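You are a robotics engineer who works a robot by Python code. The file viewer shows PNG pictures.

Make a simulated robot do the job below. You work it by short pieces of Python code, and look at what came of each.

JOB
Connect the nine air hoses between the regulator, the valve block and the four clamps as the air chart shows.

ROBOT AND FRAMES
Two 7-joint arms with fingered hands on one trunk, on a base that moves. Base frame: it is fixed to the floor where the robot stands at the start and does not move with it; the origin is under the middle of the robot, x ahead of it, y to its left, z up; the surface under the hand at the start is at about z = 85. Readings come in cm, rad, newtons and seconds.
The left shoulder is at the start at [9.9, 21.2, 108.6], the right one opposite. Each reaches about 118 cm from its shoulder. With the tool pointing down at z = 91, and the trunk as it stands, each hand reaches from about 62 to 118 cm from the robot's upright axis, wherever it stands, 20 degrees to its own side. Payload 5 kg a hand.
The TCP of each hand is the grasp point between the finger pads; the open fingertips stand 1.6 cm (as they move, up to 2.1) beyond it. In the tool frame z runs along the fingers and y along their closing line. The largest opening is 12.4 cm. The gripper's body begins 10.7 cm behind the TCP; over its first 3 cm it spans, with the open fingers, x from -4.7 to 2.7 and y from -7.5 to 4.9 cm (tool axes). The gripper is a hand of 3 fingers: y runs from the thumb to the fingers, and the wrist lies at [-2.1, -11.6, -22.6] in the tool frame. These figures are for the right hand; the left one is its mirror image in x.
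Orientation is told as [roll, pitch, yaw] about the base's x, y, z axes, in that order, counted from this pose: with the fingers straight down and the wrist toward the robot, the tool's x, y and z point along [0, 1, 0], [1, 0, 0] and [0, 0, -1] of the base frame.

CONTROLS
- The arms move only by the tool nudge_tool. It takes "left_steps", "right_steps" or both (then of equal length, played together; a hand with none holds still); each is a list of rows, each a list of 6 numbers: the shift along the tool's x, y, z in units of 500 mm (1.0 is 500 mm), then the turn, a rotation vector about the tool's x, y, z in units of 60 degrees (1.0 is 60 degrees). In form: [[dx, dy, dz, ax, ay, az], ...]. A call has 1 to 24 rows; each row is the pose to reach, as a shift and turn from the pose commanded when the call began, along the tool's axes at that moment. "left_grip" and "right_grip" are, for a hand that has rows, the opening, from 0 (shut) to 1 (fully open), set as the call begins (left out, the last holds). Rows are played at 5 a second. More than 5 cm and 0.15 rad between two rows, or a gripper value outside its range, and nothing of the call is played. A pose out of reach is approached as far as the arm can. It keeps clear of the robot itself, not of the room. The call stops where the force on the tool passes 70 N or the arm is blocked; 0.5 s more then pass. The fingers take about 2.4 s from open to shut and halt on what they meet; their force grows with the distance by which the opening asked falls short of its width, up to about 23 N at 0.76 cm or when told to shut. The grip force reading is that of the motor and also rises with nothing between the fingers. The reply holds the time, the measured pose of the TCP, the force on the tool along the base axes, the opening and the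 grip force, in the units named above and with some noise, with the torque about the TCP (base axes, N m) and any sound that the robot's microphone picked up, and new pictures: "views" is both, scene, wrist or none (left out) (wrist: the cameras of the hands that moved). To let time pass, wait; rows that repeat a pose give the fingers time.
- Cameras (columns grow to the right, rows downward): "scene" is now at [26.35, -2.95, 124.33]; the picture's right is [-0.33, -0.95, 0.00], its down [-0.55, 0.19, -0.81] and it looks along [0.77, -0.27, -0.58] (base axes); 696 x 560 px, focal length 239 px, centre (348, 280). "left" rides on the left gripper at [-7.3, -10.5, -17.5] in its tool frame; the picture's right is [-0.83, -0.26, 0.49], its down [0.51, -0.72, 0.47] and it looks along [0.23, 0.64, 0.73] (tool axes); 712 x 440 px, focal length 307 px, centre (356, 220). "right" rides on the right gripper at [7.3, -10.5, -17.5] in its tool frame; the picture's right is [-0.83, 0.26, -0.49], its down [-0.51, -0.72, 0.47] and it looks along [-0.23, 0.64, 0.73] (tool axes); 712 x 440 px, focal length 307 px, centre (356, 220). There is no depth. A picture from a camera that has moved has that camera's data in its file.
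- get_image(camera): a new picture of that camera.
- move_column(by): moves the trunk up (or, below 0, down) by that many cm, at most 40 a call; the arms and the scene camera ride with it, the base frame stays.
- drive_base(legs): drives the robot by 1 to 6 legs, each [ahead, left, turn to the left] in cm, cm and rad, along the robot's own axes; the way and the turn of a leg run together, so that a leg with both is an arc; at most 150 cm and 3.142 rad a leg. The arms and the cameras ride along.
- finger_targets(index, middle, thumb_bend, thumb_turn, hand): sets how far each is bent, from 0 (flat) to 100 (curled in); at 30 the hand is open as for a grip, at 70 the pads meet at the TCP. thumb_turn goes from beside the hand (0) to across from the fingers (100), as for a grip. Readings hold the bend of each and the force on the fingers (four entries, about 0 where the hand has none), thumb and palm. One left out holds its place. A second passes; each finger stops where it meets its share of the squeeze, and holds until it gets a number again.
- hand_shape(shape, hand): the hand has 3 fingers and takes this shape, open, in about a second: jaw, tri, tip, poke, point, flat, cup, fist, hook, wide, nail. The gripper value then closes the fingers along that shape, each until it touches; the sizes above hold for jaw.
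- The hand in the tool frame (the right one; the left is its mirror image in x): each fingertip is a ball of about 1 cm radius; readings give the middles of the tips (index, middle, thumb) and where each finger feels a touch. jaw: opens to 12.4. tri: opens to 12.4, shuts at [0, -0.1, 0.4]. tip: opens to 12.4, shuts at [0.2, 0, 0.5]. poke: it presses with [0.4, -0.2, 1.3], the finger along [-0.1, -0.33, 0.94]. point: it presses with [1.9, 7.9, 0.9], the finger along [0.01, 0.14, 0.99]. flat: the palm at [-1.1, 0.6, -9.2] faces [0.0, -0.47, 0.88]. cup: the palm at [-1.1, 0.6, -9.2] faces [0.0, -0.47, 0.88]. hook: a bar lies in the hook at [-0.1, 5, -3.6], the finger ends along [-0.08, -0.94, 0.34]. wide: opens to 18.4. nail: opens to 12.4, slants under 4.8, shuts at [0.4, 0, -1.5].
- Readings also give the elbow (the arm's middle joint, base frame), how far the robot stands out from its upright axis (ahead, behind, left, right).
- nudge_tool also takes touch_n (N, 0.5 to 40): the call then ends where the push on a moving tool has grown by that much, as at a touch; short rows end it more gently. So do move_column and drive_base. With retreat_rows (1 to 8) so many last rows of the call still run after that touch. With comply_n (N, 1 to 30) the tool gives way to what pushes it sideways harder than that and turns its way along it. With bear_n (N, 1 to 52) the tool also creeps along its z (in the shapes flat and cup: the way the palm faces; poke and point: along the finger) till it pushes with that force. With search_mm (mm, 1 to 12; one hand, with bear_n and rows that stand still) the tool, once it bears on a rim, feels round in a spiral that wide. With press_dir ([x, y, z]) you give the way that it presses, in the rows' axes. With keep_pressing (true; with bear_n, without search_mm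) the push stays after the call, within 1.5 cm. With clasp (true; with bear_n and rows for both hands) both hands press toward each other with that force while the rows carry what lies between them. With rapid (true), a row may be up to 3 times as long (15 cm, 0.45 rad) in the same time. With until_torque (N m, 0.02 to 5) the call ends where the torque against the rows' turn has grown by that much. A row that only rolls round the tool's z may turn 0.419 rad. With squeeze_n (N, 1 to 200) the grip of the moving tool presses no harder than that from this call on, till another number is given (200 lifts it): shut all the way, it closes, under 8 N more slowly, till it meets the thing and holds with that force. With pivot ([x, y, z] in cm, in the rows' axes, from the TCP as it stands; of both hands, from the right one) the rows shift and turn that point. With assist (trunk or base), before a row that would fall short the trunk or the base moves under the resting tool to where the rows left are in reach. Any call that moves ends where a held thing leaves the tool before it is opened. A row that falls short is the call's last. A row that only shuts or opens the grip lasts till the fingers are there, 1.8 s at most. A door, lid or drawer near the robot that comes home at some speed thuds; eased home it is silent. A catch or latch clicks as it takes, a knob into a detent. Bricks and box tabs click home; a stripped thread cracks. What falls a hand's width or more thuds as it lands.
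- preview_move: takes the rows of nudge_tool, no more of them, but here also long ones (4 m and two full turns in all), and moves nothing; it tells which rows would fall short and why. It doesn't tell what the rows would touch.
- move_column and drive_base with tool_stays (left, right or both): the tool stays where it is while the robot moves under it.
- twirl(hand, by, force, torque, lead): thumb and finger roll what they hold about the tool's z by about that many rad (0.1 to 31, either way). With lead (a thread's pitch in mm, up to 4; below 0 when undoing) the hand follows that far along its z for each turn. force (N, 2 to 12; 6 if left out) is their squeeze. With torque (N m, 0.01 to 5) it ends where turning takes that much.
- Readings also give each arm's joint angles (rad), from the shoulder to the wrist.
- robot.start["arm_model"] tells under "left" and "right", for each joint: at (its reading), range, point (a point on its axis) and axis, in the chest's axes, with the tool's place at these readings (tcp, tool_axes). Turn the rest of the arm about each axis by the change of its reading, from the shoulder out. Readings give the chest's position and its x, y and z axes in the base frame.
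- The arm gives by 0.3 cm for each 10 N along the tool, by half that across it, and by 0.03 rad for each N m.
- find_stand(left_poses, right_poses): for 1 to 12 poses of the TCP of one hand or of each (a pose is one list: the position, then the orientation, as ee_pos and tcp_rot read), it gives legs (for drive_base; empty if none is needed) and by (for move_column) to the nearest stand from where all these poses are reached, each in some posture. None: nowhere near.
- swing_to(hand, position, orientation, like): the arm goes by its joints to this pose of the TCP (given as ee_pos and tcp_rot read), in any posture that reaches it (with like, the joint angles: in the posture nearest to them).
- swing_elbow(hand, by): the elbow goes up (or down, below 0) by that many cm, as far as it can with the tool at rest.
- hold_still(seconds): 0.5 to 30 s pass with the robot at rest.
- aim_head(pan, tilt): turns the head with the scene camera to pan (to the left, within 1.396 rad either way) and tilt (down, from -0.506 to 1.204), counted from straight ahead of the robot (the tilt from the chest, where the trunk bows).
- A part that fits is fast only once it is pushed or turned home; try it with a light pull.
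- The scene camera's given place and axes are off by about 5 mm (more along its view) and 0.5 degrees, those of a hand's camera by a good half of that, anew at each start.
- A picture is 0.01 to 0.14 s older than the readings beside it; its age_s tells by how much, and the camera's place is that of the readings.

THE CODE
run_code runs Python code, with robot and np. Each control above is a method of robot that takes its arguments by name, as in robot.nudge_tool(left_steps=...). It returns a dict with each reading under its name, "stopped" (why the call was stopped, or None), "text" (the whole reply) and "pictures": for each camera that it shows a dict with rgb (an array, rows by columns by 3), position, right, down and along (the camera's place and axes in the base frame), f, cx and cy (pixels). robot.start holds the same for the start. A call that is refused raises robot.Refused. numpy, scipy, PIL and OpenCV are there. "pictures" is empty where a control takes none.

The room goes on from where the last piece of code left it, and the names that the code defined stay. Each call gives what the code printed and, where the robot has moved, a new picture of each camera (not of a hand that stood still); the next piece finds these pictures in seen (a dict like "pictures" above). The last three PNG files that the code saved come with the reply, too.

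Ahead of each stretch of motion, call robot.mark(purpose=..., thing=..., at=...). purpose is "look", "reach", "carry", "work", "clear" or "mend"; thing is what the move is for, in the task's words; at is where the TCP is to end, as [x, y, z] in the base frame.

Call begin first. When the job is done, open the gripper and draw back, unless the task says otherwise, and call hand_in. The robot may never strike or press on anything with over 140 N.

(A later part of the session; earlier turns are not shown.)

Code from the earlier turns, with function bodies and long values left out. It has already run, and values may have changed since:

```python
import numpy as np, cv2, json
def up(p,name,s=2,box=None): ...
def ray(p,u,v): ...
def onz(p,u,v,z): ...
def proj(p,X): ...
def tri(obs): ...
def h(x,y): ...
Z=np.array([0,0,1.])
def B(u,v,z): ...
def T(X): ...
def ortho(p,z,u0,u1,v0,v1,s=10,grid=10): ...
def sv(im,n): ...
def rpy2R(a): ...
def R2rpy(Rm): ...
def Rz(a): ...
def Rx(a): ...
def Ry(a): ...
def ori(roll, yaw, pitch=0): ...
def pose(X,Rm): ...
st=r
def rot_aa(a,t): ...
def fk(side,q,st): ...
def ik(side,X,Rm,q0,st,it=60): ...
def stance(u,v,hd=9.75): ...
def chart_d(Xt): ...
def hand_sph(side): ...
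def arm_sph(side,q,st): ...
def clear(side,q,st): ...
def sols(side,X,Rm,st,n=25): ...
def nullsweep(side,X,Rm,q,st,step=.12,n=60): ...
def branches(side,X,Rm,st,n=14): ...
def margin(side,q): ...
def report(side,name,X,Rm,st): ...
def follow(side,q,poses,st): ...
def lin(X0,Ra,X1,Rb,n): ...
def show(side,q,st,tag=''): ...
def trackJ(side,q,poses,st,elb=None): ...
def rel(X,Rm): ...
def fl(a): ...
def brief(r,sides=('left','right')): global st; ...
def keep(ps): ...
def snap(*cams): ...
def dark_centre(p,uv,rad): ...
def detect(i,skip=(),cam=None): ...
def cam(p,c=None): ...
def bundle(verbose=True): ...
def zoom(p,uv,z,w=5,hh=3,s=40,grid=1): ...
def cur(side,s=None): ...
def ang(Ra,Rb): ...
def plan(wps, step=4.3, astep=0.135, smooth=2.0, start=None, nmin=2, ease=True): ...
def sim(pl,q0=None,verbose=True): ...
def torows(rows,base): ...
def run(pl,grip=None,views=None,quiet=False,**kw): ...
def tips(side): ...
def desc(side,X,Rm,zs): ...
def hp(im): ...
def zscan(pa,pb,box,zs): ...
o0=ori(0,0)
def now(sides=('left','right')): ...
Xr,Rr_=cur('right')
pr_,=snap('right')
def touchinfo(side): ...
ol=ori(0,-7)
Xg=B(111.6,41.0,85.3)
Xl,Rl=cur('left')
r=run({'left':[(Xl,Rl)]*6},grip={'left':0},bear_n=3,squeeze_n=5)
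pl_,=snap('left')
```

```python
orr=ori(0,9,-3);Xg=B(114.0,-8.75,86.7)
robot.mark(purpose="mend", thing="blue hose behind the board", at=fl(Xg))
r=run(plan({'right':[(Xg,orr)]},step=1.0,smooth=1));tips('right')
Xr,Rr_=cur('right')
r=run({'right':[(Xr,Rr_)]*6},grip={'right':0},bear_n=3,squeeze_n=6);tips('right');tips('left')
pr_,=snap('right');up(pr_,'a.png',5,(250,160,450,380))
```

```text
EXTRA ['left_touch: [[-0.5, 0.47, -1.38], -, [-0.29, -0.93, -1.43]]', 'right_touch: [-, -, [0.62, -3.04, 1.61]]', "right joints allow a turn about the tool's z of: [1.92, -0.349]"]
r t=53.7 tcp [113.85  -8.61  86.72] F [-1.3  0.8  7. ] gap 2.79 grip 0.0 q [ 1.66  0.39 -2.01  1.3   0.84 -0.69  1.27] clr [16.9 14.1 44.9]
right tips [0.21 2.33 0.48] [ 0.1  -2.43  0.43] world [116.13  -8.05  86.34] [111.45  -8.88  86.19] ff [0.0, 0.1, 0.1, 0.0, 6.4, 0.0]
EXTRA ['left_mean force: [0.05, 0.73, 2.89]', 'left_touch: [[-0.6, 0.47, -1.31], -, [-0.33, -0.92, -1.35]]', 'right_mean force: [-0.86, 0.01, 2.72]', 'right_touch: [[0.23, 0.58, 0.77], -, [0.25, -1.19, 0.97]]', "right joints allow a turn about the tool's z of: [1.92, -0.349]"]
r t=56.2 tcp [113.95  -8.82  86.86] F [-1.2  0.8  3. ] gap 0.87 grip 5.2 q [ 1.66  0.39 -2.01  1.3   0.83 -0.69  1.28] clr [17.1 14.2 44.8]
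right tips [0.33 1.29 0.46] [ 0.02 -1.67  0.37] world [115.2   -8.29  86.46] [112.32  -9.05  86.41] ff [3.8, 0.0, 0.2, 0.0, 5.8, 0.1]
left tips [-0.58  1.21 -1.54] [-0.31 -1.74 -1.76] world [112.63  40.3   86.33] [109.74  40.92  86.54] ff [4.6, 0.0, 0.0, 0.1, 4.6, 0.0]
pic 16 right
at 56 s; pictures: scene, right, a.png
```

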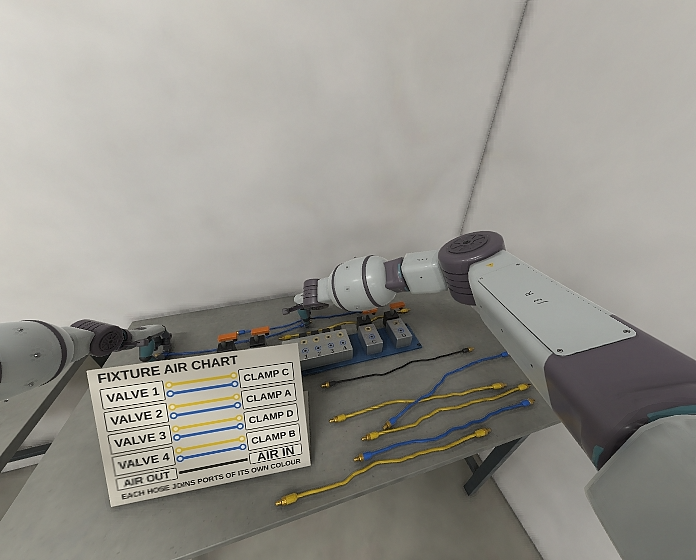

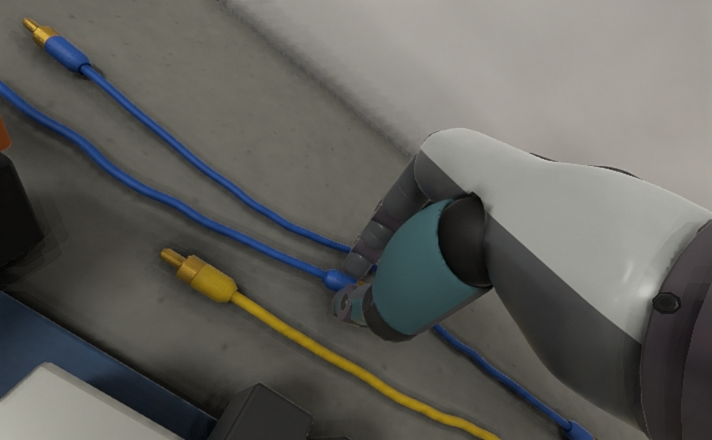

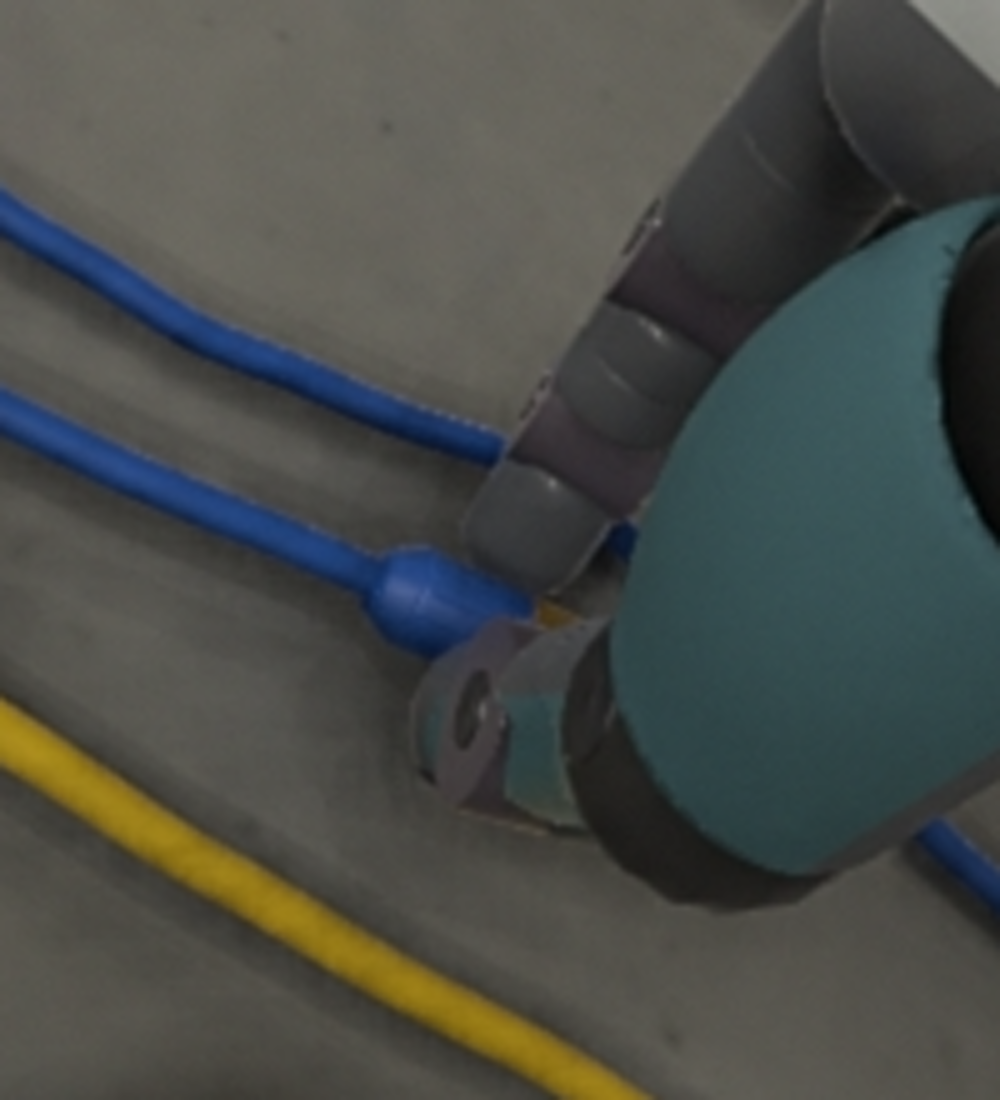

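```python
Xl,Rl=cur('left');Xr,Rr_=cur('right')
robot.mark(purpose="carry", thing="blue hose behind the board", at=fl(Xl+B(0,-1.5,5)))
r=run(plan({'left':[(Xl+B(0,-.3,2),Rl),(Xl+B(0,-1.5,5),Rl)],'right':[(Xr+B(0,.3,2),Rr_),(Xr+B(0,1.5,5),Rr_)]},step=.9,smooth=1));tips('right');tips('left')
pl_,pr_=snap('left','right');up(pl_,'a.png',2);up(pr_,'b.png',2)
```

```text
STOPPED: stopped in row 4 (right hand): the held thing left the tool; the commanded pose is now the measured one
EXTRA ['left_touch: [[-0.66, 0.43, -1.36], -, [-0.39, -0.94, -1.39]]', "left joints allow a turn about the tool's z of: [0.0, 0.0]", "right joints allow a turn about the tool's z of: [1.92, -0.349]", 'stopped in row 4 (right hand): the held thing left the tool; the commanded pose is now the measured one']
l t=57.4 tcp [111.7   40.83  86.34] F [-0.9 -0.5 -0.6] gap 0.77 grip 5.3 q [ 1.67  0.9  -2.06  1.2   1.49 -0.39  0.35] clr [ 12.8   4.8 109.8]
r t=57.4 tcp [114.25  -8.6   88.31] F [ 0.1 -0.7  0.6] gap 0.01 grip 2.6 q [ 1.67  0.4  -1.99  1.32  0.84 -0.72  1.26] clr [16.9 14.5 44.5]
right tips [0.4  0.92 0.54] [ 0.04 -1.11  0.41] world [115.13  -8.06  87.81] [113.17  -8.73  87.85] ff [0.0, 0.0, 0.0, 0.0, 0.0, 0.1]
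left tips [-0.46  1.18 -1.45] [-0.35 -1.72 -1.67] world [112.81  40.25  87.8 ] [109.95  40.7   88.01] ff [3.5, 0.0, 0.0, 0.0, 3.5, 0.0]
pic 17 left
pic 18 right
at 58 s; pictures: scene, right, left, a.png, b.png
```

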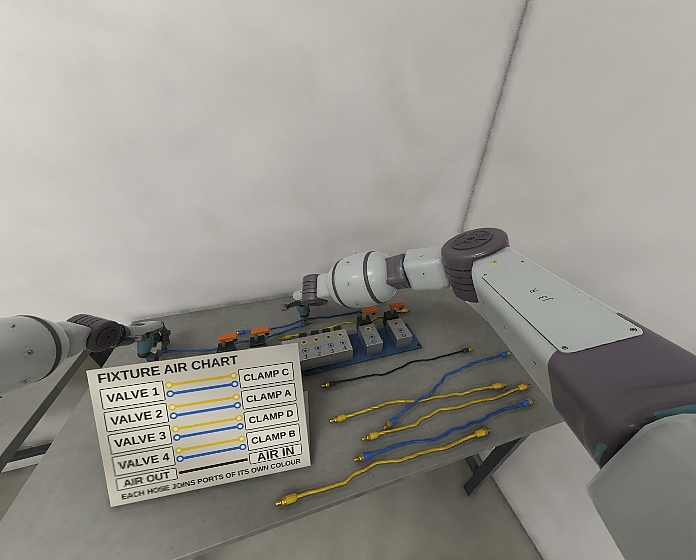

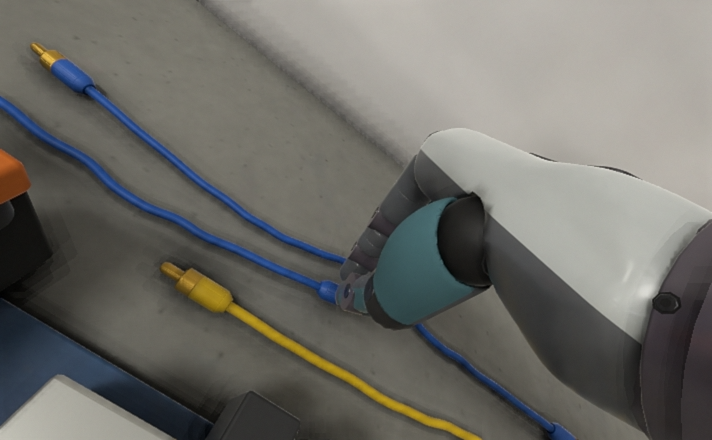

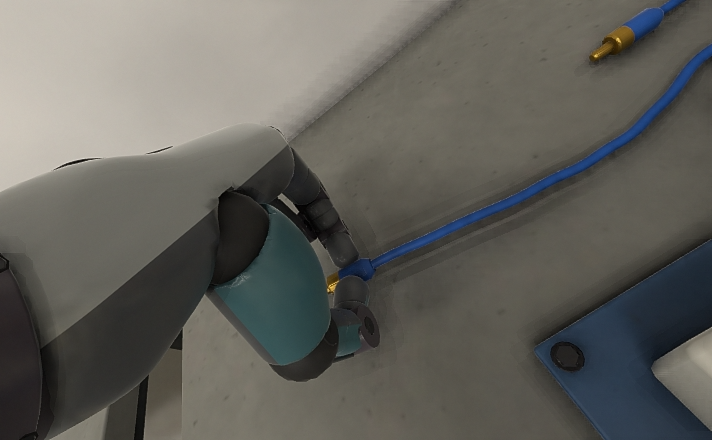

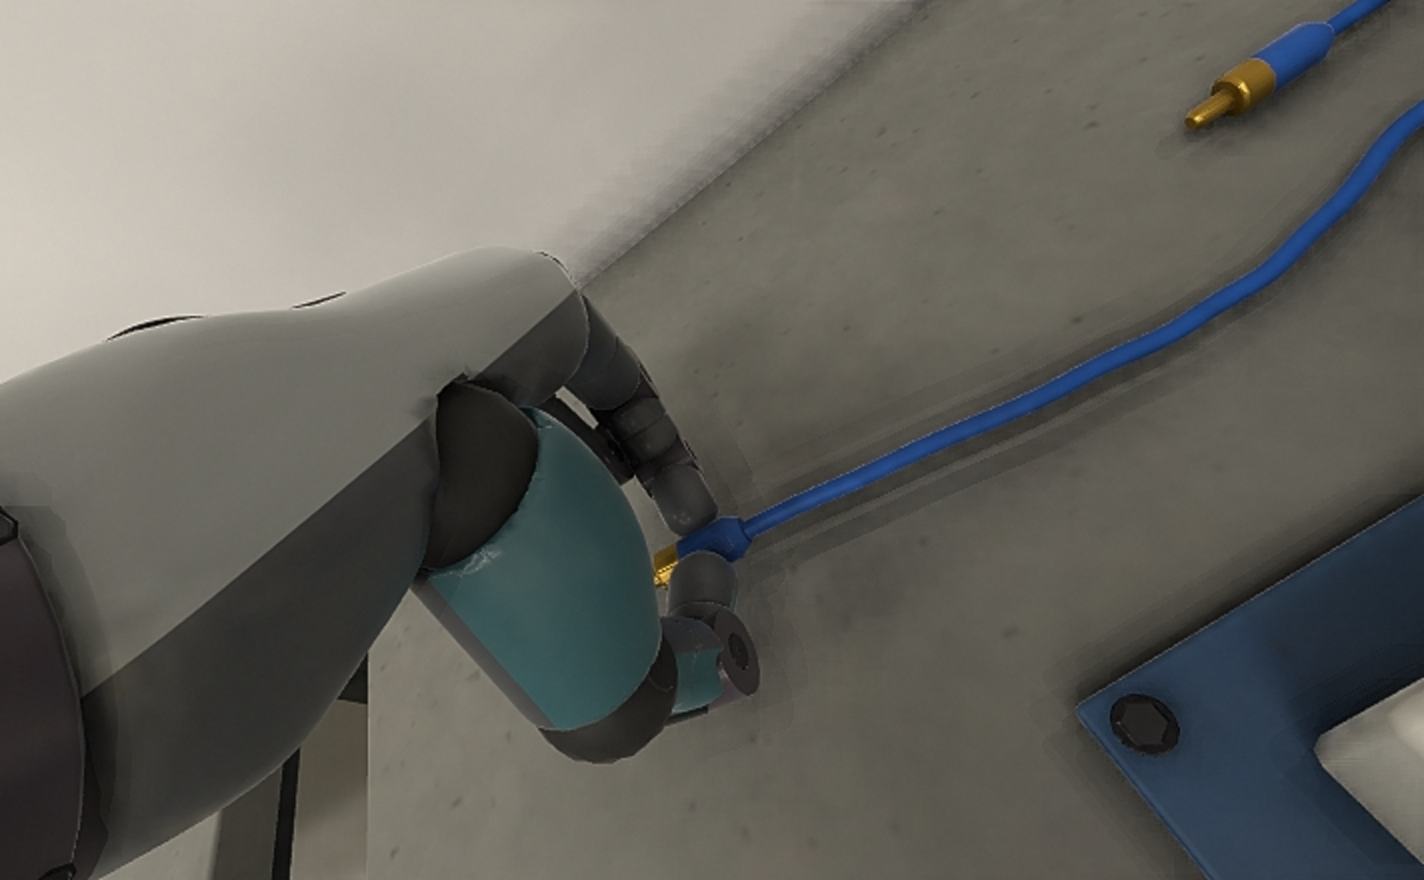

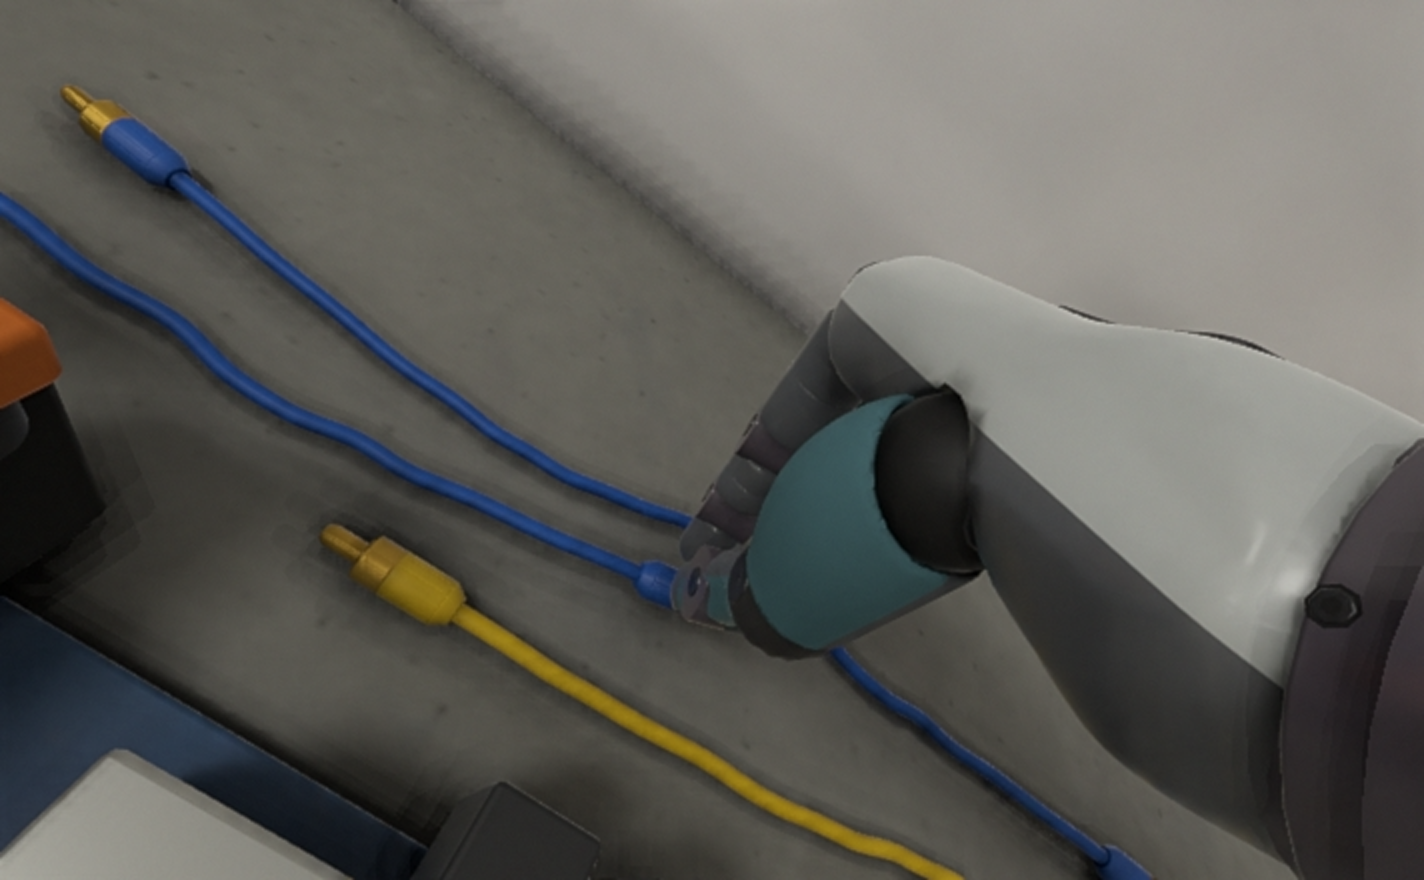

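```python
robot.mark(purpose="mend", thing="blue hose behind the board", at=fl(B(115.3,-10,89)))
r=run(plan({'right':[(B(115.3,-10,89),ori(0,9))]},step=1.5,smooth=1))
r=robot.hand_shape(shape='nail',hand='right');brief(r,['right']);tips('right');tips('left')
pr_,=snap('right');sv(zoom(cam(pr_),(113,-8),85.75,7,6,60),'a.png')
```

```text
EXTRA ['left_touch: [[-0.67, 0.41, -1.32], -, [-0.36, -0.91, -1.39]]', "right joints allow a turn about the tool's z of: [1.92, -0.349]"]
r t=59.6 tcp [115.05  -9.97  89.18] F [ 0.2 -0.4  0. ] gap 0.01 grip 5.8 q [ 1.69  0.4  -2.    1.28  0.97 -0.71  1.14] clr [18.9 16.  44.7]
EXTRA ['left_touch: [[-0.6, 0.39, -1.28], -, [-0.41, -0.82, -1.41]]']
r t=60.6 tcp [115.06  -9.95  89.14] F [ 1.1 -0.4  0.1] gap 11.38 grip 0.0 q [ 1.69  0.4  -2.    1.28  0.97 -0.71  1.14] clr [18.9 16.  44.7]
right tips [-0.01  6.42  0.5 ] [ 0.15 -6.74  0.33] world [121.41  -8.98  88.67] [108.38 -10.83  88.78] ff [0.1, 0.0, 0.1, 0.1, 0.0, 0.0]
left tips [-0.54  1.28 -1.54] [-0.29 -1.64 -1.7 ] world [112.9   40.13  87.89] [110.03  40.73  88.05] ff [4.0, 0.1, 0.0, 0.0, 4.1, 0.1]
pic 19 right
at 61 s; pictures: scene, right, a.png
```

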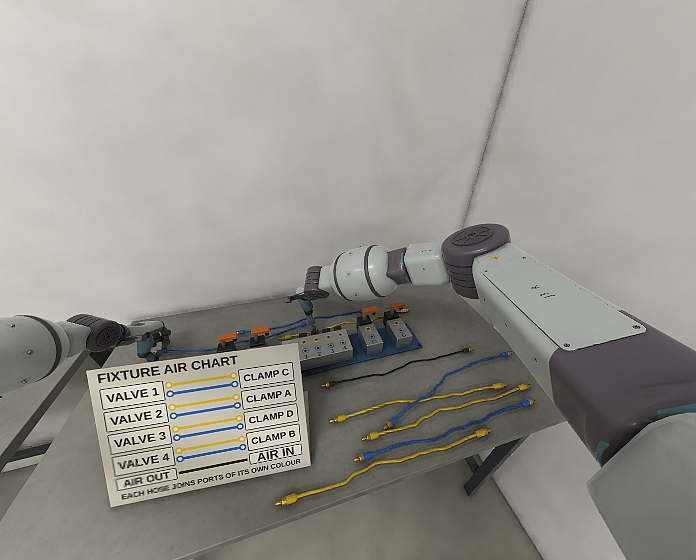

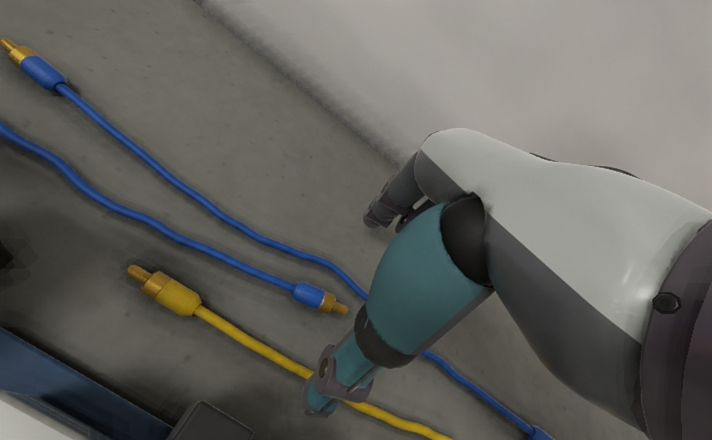

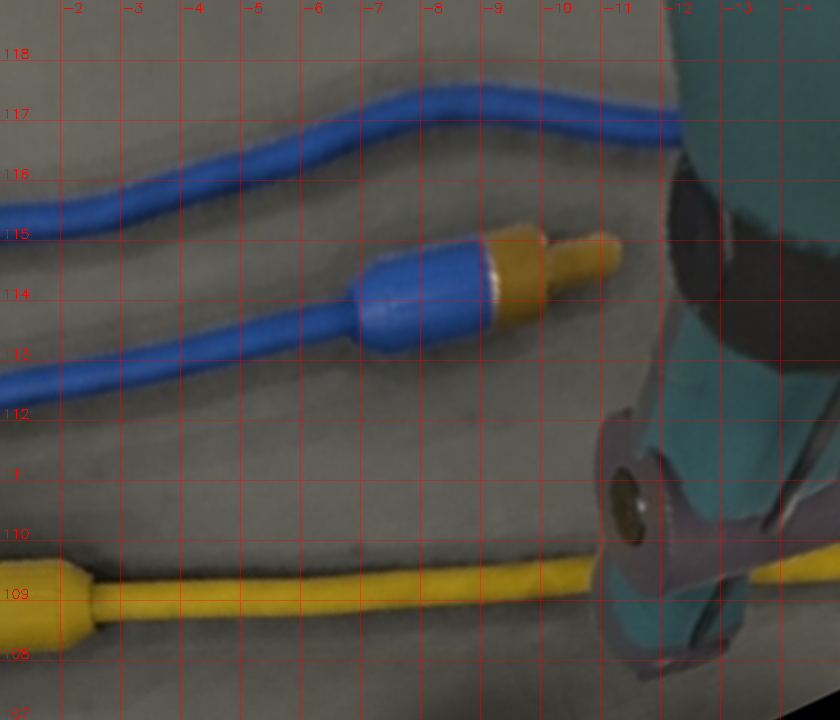

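```python
orr=ori(0,12);Xg=B(114.1,-8.55,85.0)-orr[:,0]*.35
robot.mark(purpose="mend", thing="blue hose behind the board", at=fl(Xg))
r=run(plan({'right':[(Xg+Z*3.3,orr),(Xg+Z*2.5,orr)]},step=.35,smooth=1),grip={'right':.2});tips('right')
r=run({'right':desc('right',Xg,orr,[86.6,85.8,85.2,84.9,84.75])},touch_n=3);tips('right')
Xr,Rr_=cur('right')
r=run({'right':[(Xr,Rr_)]*5},grip={'right':0},bear_n=3,squeeze_n=5);tips('right');tips('left')
pr_,=snap('right');up(pr_,'a.png',5,(250,160,450,380))
```

```text
EXTRA ['left_touch: [[-0.51, 0.49, -1.24], -, [-0.47, -0.96, -1.43]]', "right joints allow a turn about the tool's z of: [1.92, -0.349]"]
r t=63.3 tcp [114.35  -8.93  87.51] F [ 0.5 -0.4 -0.5] gap 2.73 grip 0.2 q [ 1.68  0.39 -2.01  1.27  0.98 -0.67  1.11] clr [18.7 15.6 44.8]
right tips [ 0.44  2.2  -1.36] [ 0.28 -2.6  -1.58] world [116.41  -8.05  88.87] [111.75  -9.2   89.1 ] ff [0.0, 0.1, 0.0, 0.0, 0.0, 0.0]
EXTRA ['left_touch: [[-0.4, 0.42, -1.33], -, [-0.37, -0.9, -1.38]]', "right joints allow a turn about the tool's z of: [1.745, -0.349]"]
r t=65.1 tcp [114.02  -8.96  84.77] F [ 0.1 -0.5  0.5] gap 2.54 grip 0.0 q [ 1.64  0.37 -2.02  1.24  0.95 -0.64  1.13] clr [18.8 14.9 45.7]
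right tips [ 0.53  2.17 -1.56] [ 0.28 -2.31 -1.67] world [116.04  -7.99  86.33] [111.71  -9.16  86.44] ff [0.0, 0.0, 0.0, 0.1, 0.1, 0.0]
EXTRA ['left_mean force: [-0.05, -0.12, -0.28]', 'left_touch: [[-0.53, 0.43, -1.28], -, [-0.39, -0.96, -1.48]]', 'right_mean force: [0.74, -0.4, 3.32]', 'right_touch: [[0.38, 0.62, -1.11], -, [0.31, -0.73, -1.3]]', "right joints allow a turn about the tool's z of: [1.745, -0.349]"]
r t=67.6 tcp [114.03  -8.94  84.8 ] F [-0.9  0.8  3. ] gap 0.77 grip 5.0 q [ 1.64  0.38 -2.02  1.24  0.95 -0.64  1.13] clr [18.8 14.9 45.7]
right tips [ 0.59  1.28 -1.44] [ 0.31 -1.66 -1.64] world [115.16  -8.1   86.24] [112.35  -8.98  86.44] ff [4.7, 0.0, 0.1, 0.0, 5.0, 0.1]
left tips [-0.54  1.28 -1.54] [-0.29 -1.64 -1.7 ] world [112.79  40.09  87.81] [109.92  40.69  87.97] ff [4.1, 0.0, 0.0, 0.0, 4.1, 0.0]
pic 20 right
at 68 s; pictures: scene, right, a.png
```

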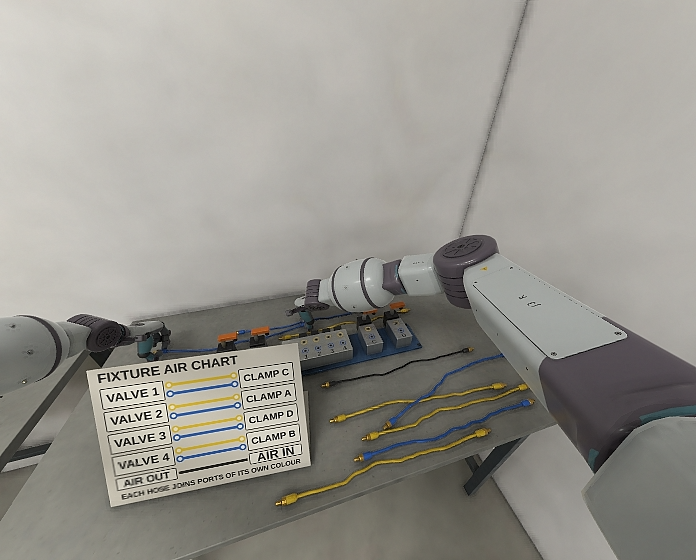

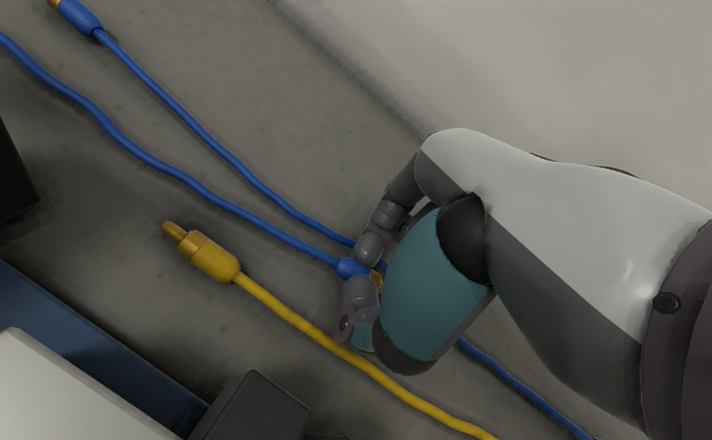

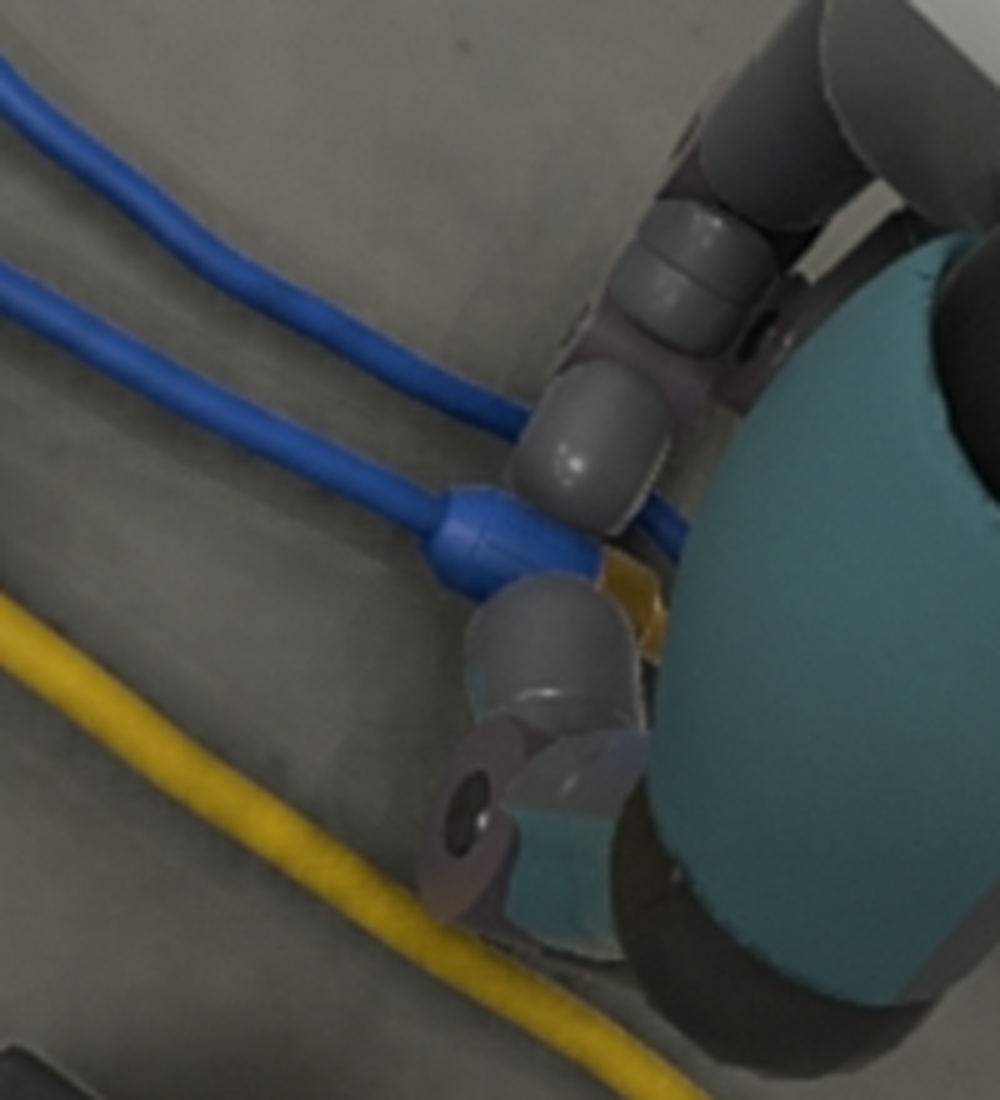

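```python
Xl,Rl=cur('left');Xr,Rr_=cur('right')
robot.mark(purpose="carry", thing="blue hose behind the board", at=fl(Xr+B(0,.5,2)))
r=run(plan({'left':[(Xl+B(0,-.3,.4),Rl)],'right':[(Xr+B(0,.4,2),Rr_)]},step=.7,smooth=1));tips('right');tips('left')
Xl,Rl=cur('left');Xr,Rr_=cur('right')
r=run(plan({'left':[(Xl+B(0,-.3,1),Rl)],'right':[(Xr+B(0,.3,1),Rr_)]},step=.15,smooth=1),grip={'left':0,'right':0},squeeze_n=10);tips('right');tips('left')
```

```text
EXTRA ['left_touch: [[-0.51, 0.39, -1.23], -, [-0.32, -0.83, -1.43]]', 'right_touch: [[0.36, 0.57, -1.09], -, [0.33, -0.75, -1.34]]', "left joints allow a turn about the tool's z of: [0.0, 0.0]", "right joints allow a turn about the tool's z of: [1.92, -0.349]"]
l t=69.0 tcp [111.61  40.49  86.76] F [ 0.5 -0.1 -0.8] gap 0.76 grip 4.8 q [ 1.68  0.9  -2.06  1.22  1.48 -0.4   0.37] clr [ 12.6   4.7 109.7]
r t=69.0 tcp [114.03  -8.54  86.87] F [-0.4  0.7 -0.2] gap 0.75 grip 4.7 q [ 1.66  0.38 -2.01  1.26  0.96 -0.67  1.12] clr [18.3 14.9 45.4]
right tips [ 0.59  1.28 -1.44] [ 0.3  -1.62 -1.63] world [115.16  -7.7   88.31] [112.39  -8.59  88.5 ] ff [4.0, 0.0, 0.0, 0.0, 4.0, 0.0]
left tips [-0.54  1.28 -1.54] [-0.29 -1.64 -1.7 ] world [112.81  39.81  88.3 ] [109.95  40.41  88.46] ff [4.1, 0.0, 0.0, 0.0, 4.2, 0.1]
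EXTRA ['left_touch: [[-0.4, 0.39, -1.17], -, [-0.31, -0.84, -1.26]]', 'right_touch: [[0.24, 0.61, -0.85], -, [0.15, -0.78, -1.04]]', "left joints allow a turn about the tool's z of: [0.0, 0.0]", "right joints allow a turn about the tool's z of: [1.92, -0.349]"]
l t=70.9 tcp [111.54  40.32  87.66] F [-0.5  1.   0.3] gap 0.58 grip 9.3 q [ 1.69  0.91 -2.05  1.23  1.46 -0.41  0.38] clr [ 12.4   4.9 109.8]
r t=70.9 tcp [114.12  -8.19  87.69] F [-0.7 -0.9  0. ] gap 0.66 grip 10.0 q [ 1.67  0.39 -2.    1.28  0.97 -0.68  1.12] clr [18.1 15.  45.2]
right tips [ 0.59  1.28 -1.44] [ 0.33 -1.63 -1.73] world [115.25  -7.35  89.13] [112.46  -8.21  89.42] ff [8.7, 0.0, 0.0, 0.0, 8.5, 0.0]
left tips [-0.52  1.17 -1.37] [-0.28 -1.69 -1.57] world [112.64  39.67  89.03] [109.83  40.26  89.23] ff [8.1, 0.0, 0.1, 0.1, 8.1, 0.1]
at 71 s; pictures: scene, right, left
```

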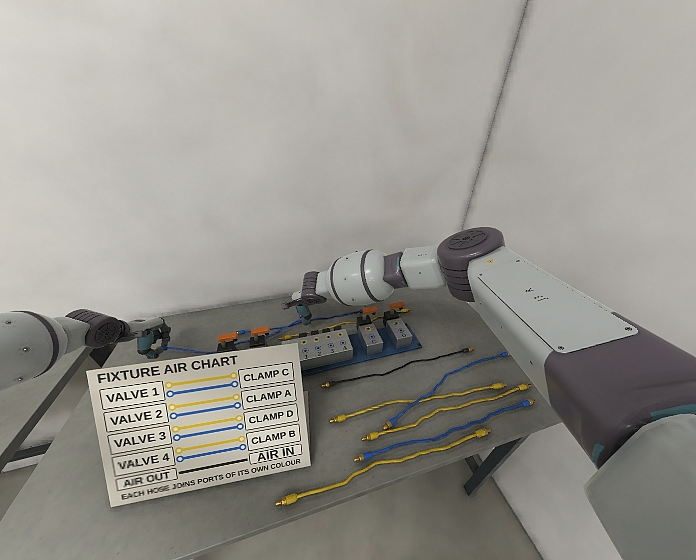

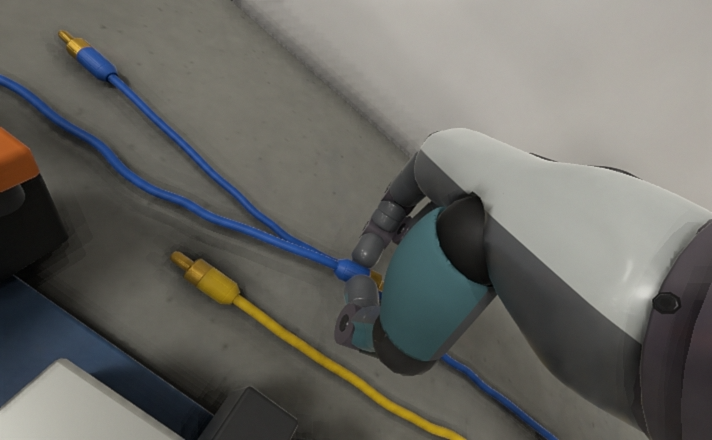

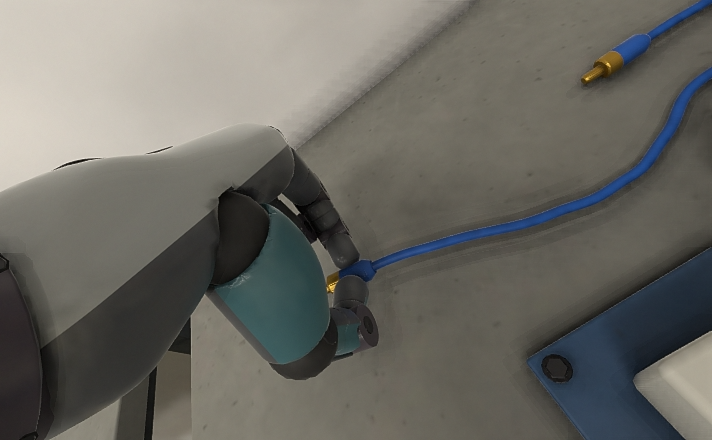

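```python
wl=[(B(111,39.5,106),ori(0,-4)),(B(104,-13,108),ori(0,0)),(B(84,-14.5,104),ori(0,0)),(B(82.7,-13.6,92),ori(0,0))]
wr=[(B(113,-8.3,106),ori(0,7)),(B(104,-60.5,108),ori(0,0)),(B(84,-62,104),ori(0,0)),(B(83.6,-61.8,92),ori(0,0))]
pl=plan({'left':wl,'right':wr},step=3.6,smooth=4);q_=sim(pl)
p2=plan({'left':[(B(82.7,-13.6,85),o0)],'right':[(B(83.6,-61.8,85),o0)]},start={s:pl[s][-1] for s in pl});sim(p2,q_)
q=np.array(st['left_joint angles'])
for X,Rm in pl['left'][::1]:
    q,ok=ik('left',X,Rm,q,st);print(T(X),np.round(clear('left',q,st),1),T(fk('left',q,st)[2][3]).round())
```

```text
sim left 33 rows bad 0 minclr [ 2.9  5.1 67.9] low 103.1 mg 0.41 dq 0.10 q [ 1.77  0.31 -2.08  2.07  0.67 -1.36  2.03] elb [ 77.  28. 134.]
sim right 33 rows bad 0 minclr [17.4 15.  12.4] low 103.1 mg 0.36 dq 0.08 q [ 1.92  1.57 -2.2   1.88  1.   -0.54  0.64] elb [ 34. -74. 134.]
  arm-arm 27.7
sim left 4 rows bad 0 minclr [ 2.6  3.2 68.5] low 99.9 mg 0.42 dq 0.04 q [ 1.67  0.28 -2.14  1.98  0.57 -1.32  2.07] elb [ 77.  26. 130.]
sim right 4 rows bad 0 minclr [46.8 54.4 12.5] low 99.9 mg 0.30 dq 0.10 q [ 1.81  1.48 -2.27  1.8   0.79 -0.39  0.88] elb [ 38. -74. 134.]
  arm-arm 28.4
[111.53  40.3   88.12] [ 12.2   5.1 109.8] [ 62.  52. 132.]
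[111.49  40.24  89.47] [ 12.1   5.6 109.9] [ 62.  52. 133.]
[111.42  40.14  91.69] [ 12.1   6.7 110. ] [ 62.  53. 134.]
[111.33  40.    94.79] [ 12.6   8.5 110.1] [ 61.  54. 136.]
[111.22  39.84  98.37] [ 13.3  10.7 110.2] [ 60.  54. 137.]
[111.08  39.34 101.61] [ 14.4  12.8 110.3] [ 60.  55. 138.]
[110.85  38.01 104.  ] [ 15.4  14.1 110.3] [ 59.  55. 139.]
[110.53  35.85 105.54] [ 16.2  14.8 110.3] [ 60.  54. 140.]
[110.11  32.85 106.24] [ 16.5  14.9 110.2] [ 60.  54. 141.]
[109.64  29.31 106.39] [ 16.4  14.8 110. ] [ 61.  53. 141.]
[109.17  25.76 106.52] [ 16.4  15.  108.4] [ 62.  52. 142.]
[108.69  22.2  106.66] [ 16.3  15.2 104.8] [ 64.  51. 142.]
[108.22  18.65 106.79] [ 16.3  15.4 101.2] [ 65.  49. 142.]
[107.75  15.1  106.93] [16.2 15.6 97.6] [ 66.  48. 142.]
[107.27  11.55 107.06] [16.2 15.8 94. ] [ 68.  46. 143.]
[106.8   8.  107.2] [16.1 16.  90.4] [ 69.  44. 143.]
[106.33   4.45 107.34] [16.1 16.2 86.8] [ 71.  42. 143.]
[105.85   0.9  107.47] [16.1 16.4 83.2] [ 72.  39. 143.]
[105.38  -2.66 107.61] [16.3 16.6 79.6] [ 74.  37. 143.]
[104.9   -6.2  107.74] [16.5 16.8 76. ] [ 75.  34. 143.]
[103.96  -9.25 107.75] [15.9 16.7 72.9] [ 76.  32. 143.]
[102.28 -11.49 107.55] [14.9 16.  70.6] [ 76.  30. 143.]
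[ 99.85 -12.92 107.15] [13.2 15.  69.2] [ 76.  30. 143.]
[ 96.68 -13.55 106.54] [10.8 13.8 68.6] [ 76.  30. 143.]
[ 93.17 -13.81 105.83] [ 8.1 13.  68.3] [ 76.  30. 143.]
[ 89.73 -14.06 105.07] [ 6.1 12.7 68. ] [ 76.  30. 143.]
[ 86.93 -14.21 103.73] [ 4.8 12.4 67.9] [ 77.  29. 142.]
[ 84.9  -14.22 101.68] [ 4.2 11.7 67.9] [ 77.  29. 141.]
[ 83.63 -14.1   98.93] [ 4.  10.5 68. ] [ 77.  28. 139.]
[ 83.13 -13.9   96.  ] [ 3.7  9.1 68.2] [ 77.  28. 137.]
[ 82.89 -13.73  93.79] [ 3.2  7.7 68.4] [ 77.  28. 136.]
[ 82.75 -13.63  92.46] [ 2.9  6.8 68.5] [ 77.  28. 135.]
[ 82.7 -13.6  92. ] [ 2.9  6.6 68.5] [ 77.  28. 135.]
at 71 s; pictures: none, as the robot has not moved
```

```python
wl=[(B(111,39.5,106),ori(0,-4)),(B(104,-14.5,108),ori(0,0))]
wr=[(B(113,-8.3,106),ori(0,7)),(B(104,-62,108),ori(0,0))]
pl=plan({'left':wl,'right':wr},step=3.8,smooth=4);print(len(pl['left']))
robot.mark(purpose="carry", thing="blue hose behind the board", at=fl(B(104,-14.5,108)))
r=run(pl);tips('left');tips('right')
s_,=snap('scene');up(s_,'a.png',3,(230,150,630,450))
```

```text
24
EXTRA ['left_touch: [[-0.39, 0.4, -1.06], -, [-0.29, -0.87, -1.23]]', 'right_touch: [[0.13, 0.62, -0.94], -, [0.11, -0.73, -1.1]]', "left joints allow a turn about the tool's z of: [3.665, -2.094]", "right joints allow a turn about the tool's z of: [3.142, -1.92]"]
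l t=76.9 tcp [103.99 -14.71 108.19] F [-0.6  0.  -0.6] gap 0.59 grip 9.7 q [ 1.95  0.3  -1.93  1.64  1.05 -1.16  1.54] clr [17.3 17.2 67.3]
r t=76.9 tcp [104.   -62.08 108.03] F [ 0.   0.1 -1.2] gap 0.67 grip 10.2 q [ 2.    1.23 -2.01  1.48  1.47 -0.74  0.32] clr [49.6 55.5 16.3]
left tips [-0.52  1.17 -1.37] [-0.33 -1.62 -1.5 ] world [105.16 -15.24 109.56] [102.37 -15.05 109.69] ff [8.0, 0.0, 0.0, 0.1, 7.9, 0.0]
right tips [ 0.59  1.28 -1.44] [ 0.18 -1.53 -1.7 ] world [105.28 -61.48 109.47] [102.47 -61.9  109.73] ff [8.1, 0.0, 0.0, 0.1, 7.8, 0.0]
at 77 s; pictures: scene, right, left, a.png
```

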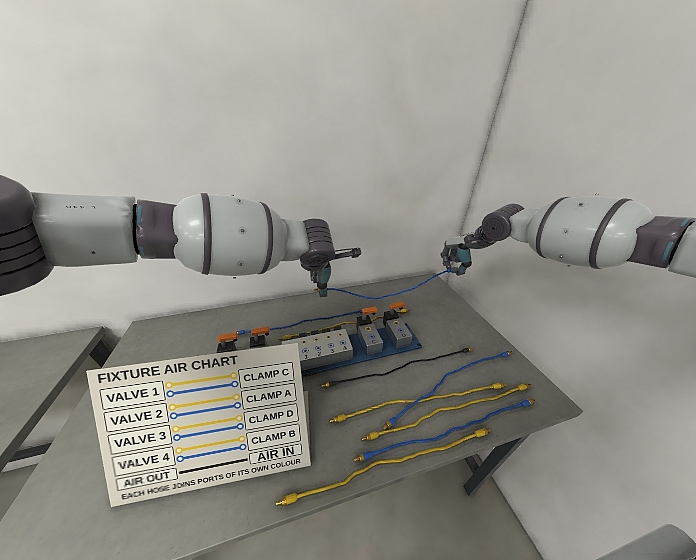

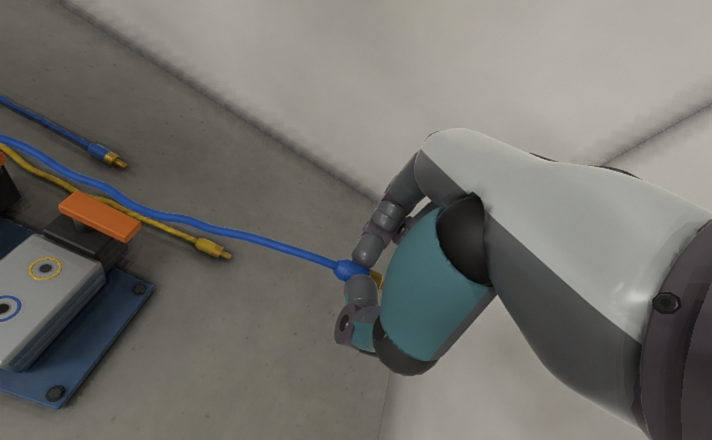

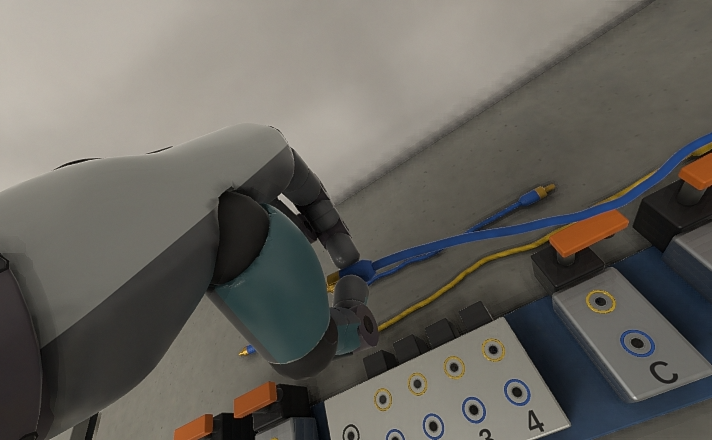

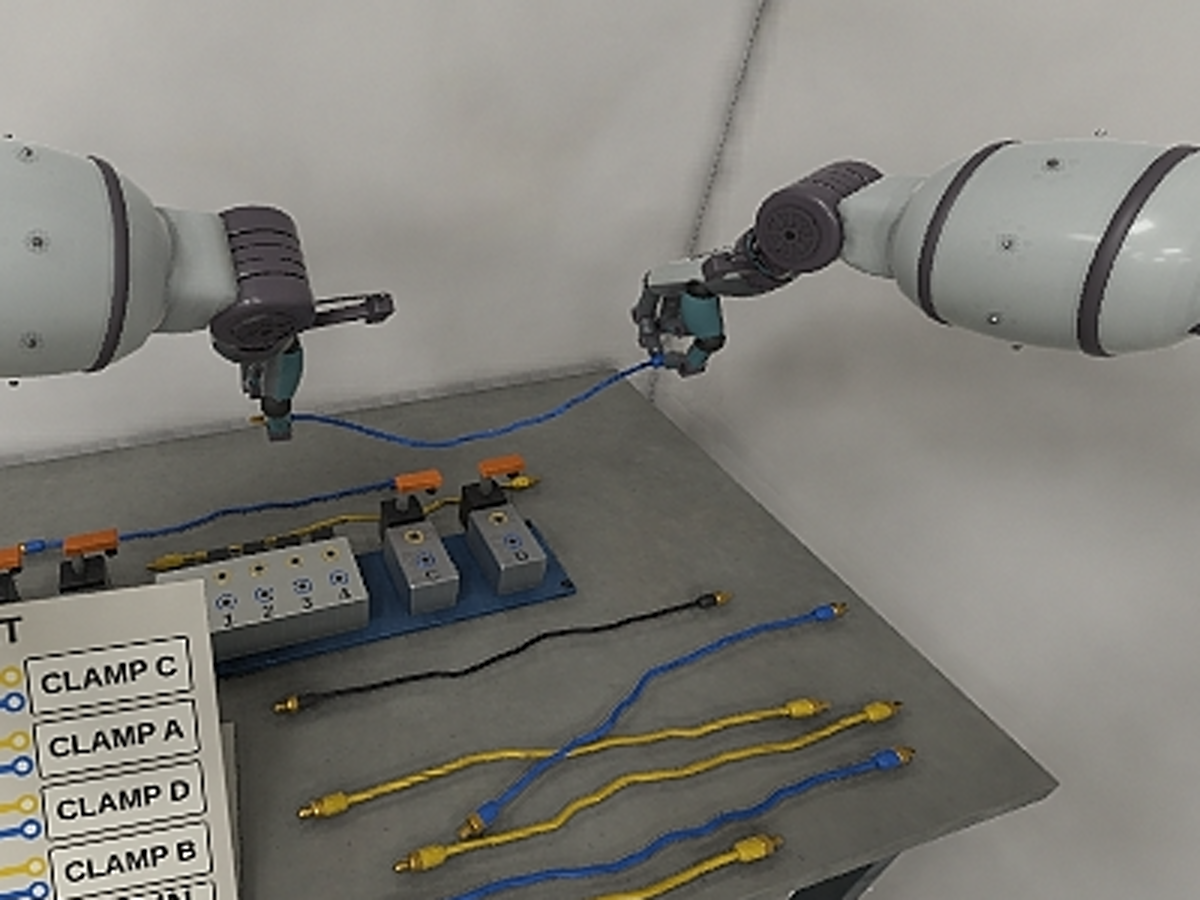

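```python
keep(seen);pr_=seen['right'];pl_=seen['left'];cr=cam(pr_);cl=cam(pl_);X,Rm=cur('right')
def toolcam(c,X,Rm):
    q=dict(c);q.update(position=Rm.T@(c['position']-X),right=Rm.T@c['right'],down=Rm.T@c['down'],along=Rm.T@c['along']);return q
tc=toolcam(cr,X,Rm);print(tc['position'])
def onplane(p,u,v,k,val):
    o,d=ray(p,u,v);return o+d*(val-o[k])/d[k]
for xx in(1.2,1.5,1.8): print('thumb knuckle end',xx,onplane(tc,343.5,322.7,0,xx),'index DIP',onplane(tc,366,226,0,xx),'PIP',onplane(tc,386,189,0,xx))
print('hose root',onplane(tc,336.5,264,1,-.05))
# side view: the hand's y-z plane seen by the scene camera
def planeview(p,O,ex,ey,w,hh,s=30,grid=1):
    a=(np.arange(int(2*w*s))+.5)/s-w;b=(np.arange(int(2*hh*s))+.5)/s-hh;aa,bb=np.meshgrid(a,b)
    px=proj(p,O+aa[...,None]*ex+bb[...,None]*ey).astype(np.float32);im=cv2.remap(p['rgb'],px[...,0],px[...,1],cv2.INTER_CUBIC);ov=im.copy()
    if grid:
        for t in np.arange(-int(w),int(w)+1,grid): x=int((t+w)*s);cv2.line(ov,(x,0),(x,im.shape[0]),(255,0,0),1);cv2.putText(im,'%g'%t,(x+2,12),0,.4,(255,255,0),1);cv2.putText(ov,'%g'%t,(x+2,12),0,.4,(255,255,0),1)
        for t in np.arange(-int(hh),int(hh)+1,grid): y=int((t+hh)*s);cv2.line(ov,(0,y),(im.shape[1],y),(255,0,0),1);cv2.putText(im,'%g'%t,(2,y-2),0,.4,(255,255,0),1);cv2.putText(ov,'%g'%t,(2,y-2),0,.4,(255,255,0),1)
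    return cv2.addWeighted(im,.75,ov,.25,0)
sv(planeview(s_,X+Rm[:,0]*.4,-Rm[:,1],Rm[:,2],12,14,30),'a.png')
up(pr_,'b.png',7,(300,180,440,370))
```

```text
pic 21 left
pic 22 right
[  7.01 -10.37 -17.83]
thumb knuckle end 1.2 [ 1.2  -4.2  -3.48] index DIP [ 1.2   3.39 -2.2 ] PIP [ 1.2   6.07 -3.76]
thumb knuckle end 1.5 [ 1.5  -4.52 -4.22] index DIP [ 1.5   2.68 -3.01] PIP [ 1.5   5.22 -4.49]
thumb knuckle end 1.8 [ 1.8  -4.84 -4.96] index DIP [ 1.8   1.97 -3.82] PIP [ 1.8   4.37 -5.21]
hose root [ 2.04 -0.05 -1.45]
at 77 s; pictures: a.png, b.png
```

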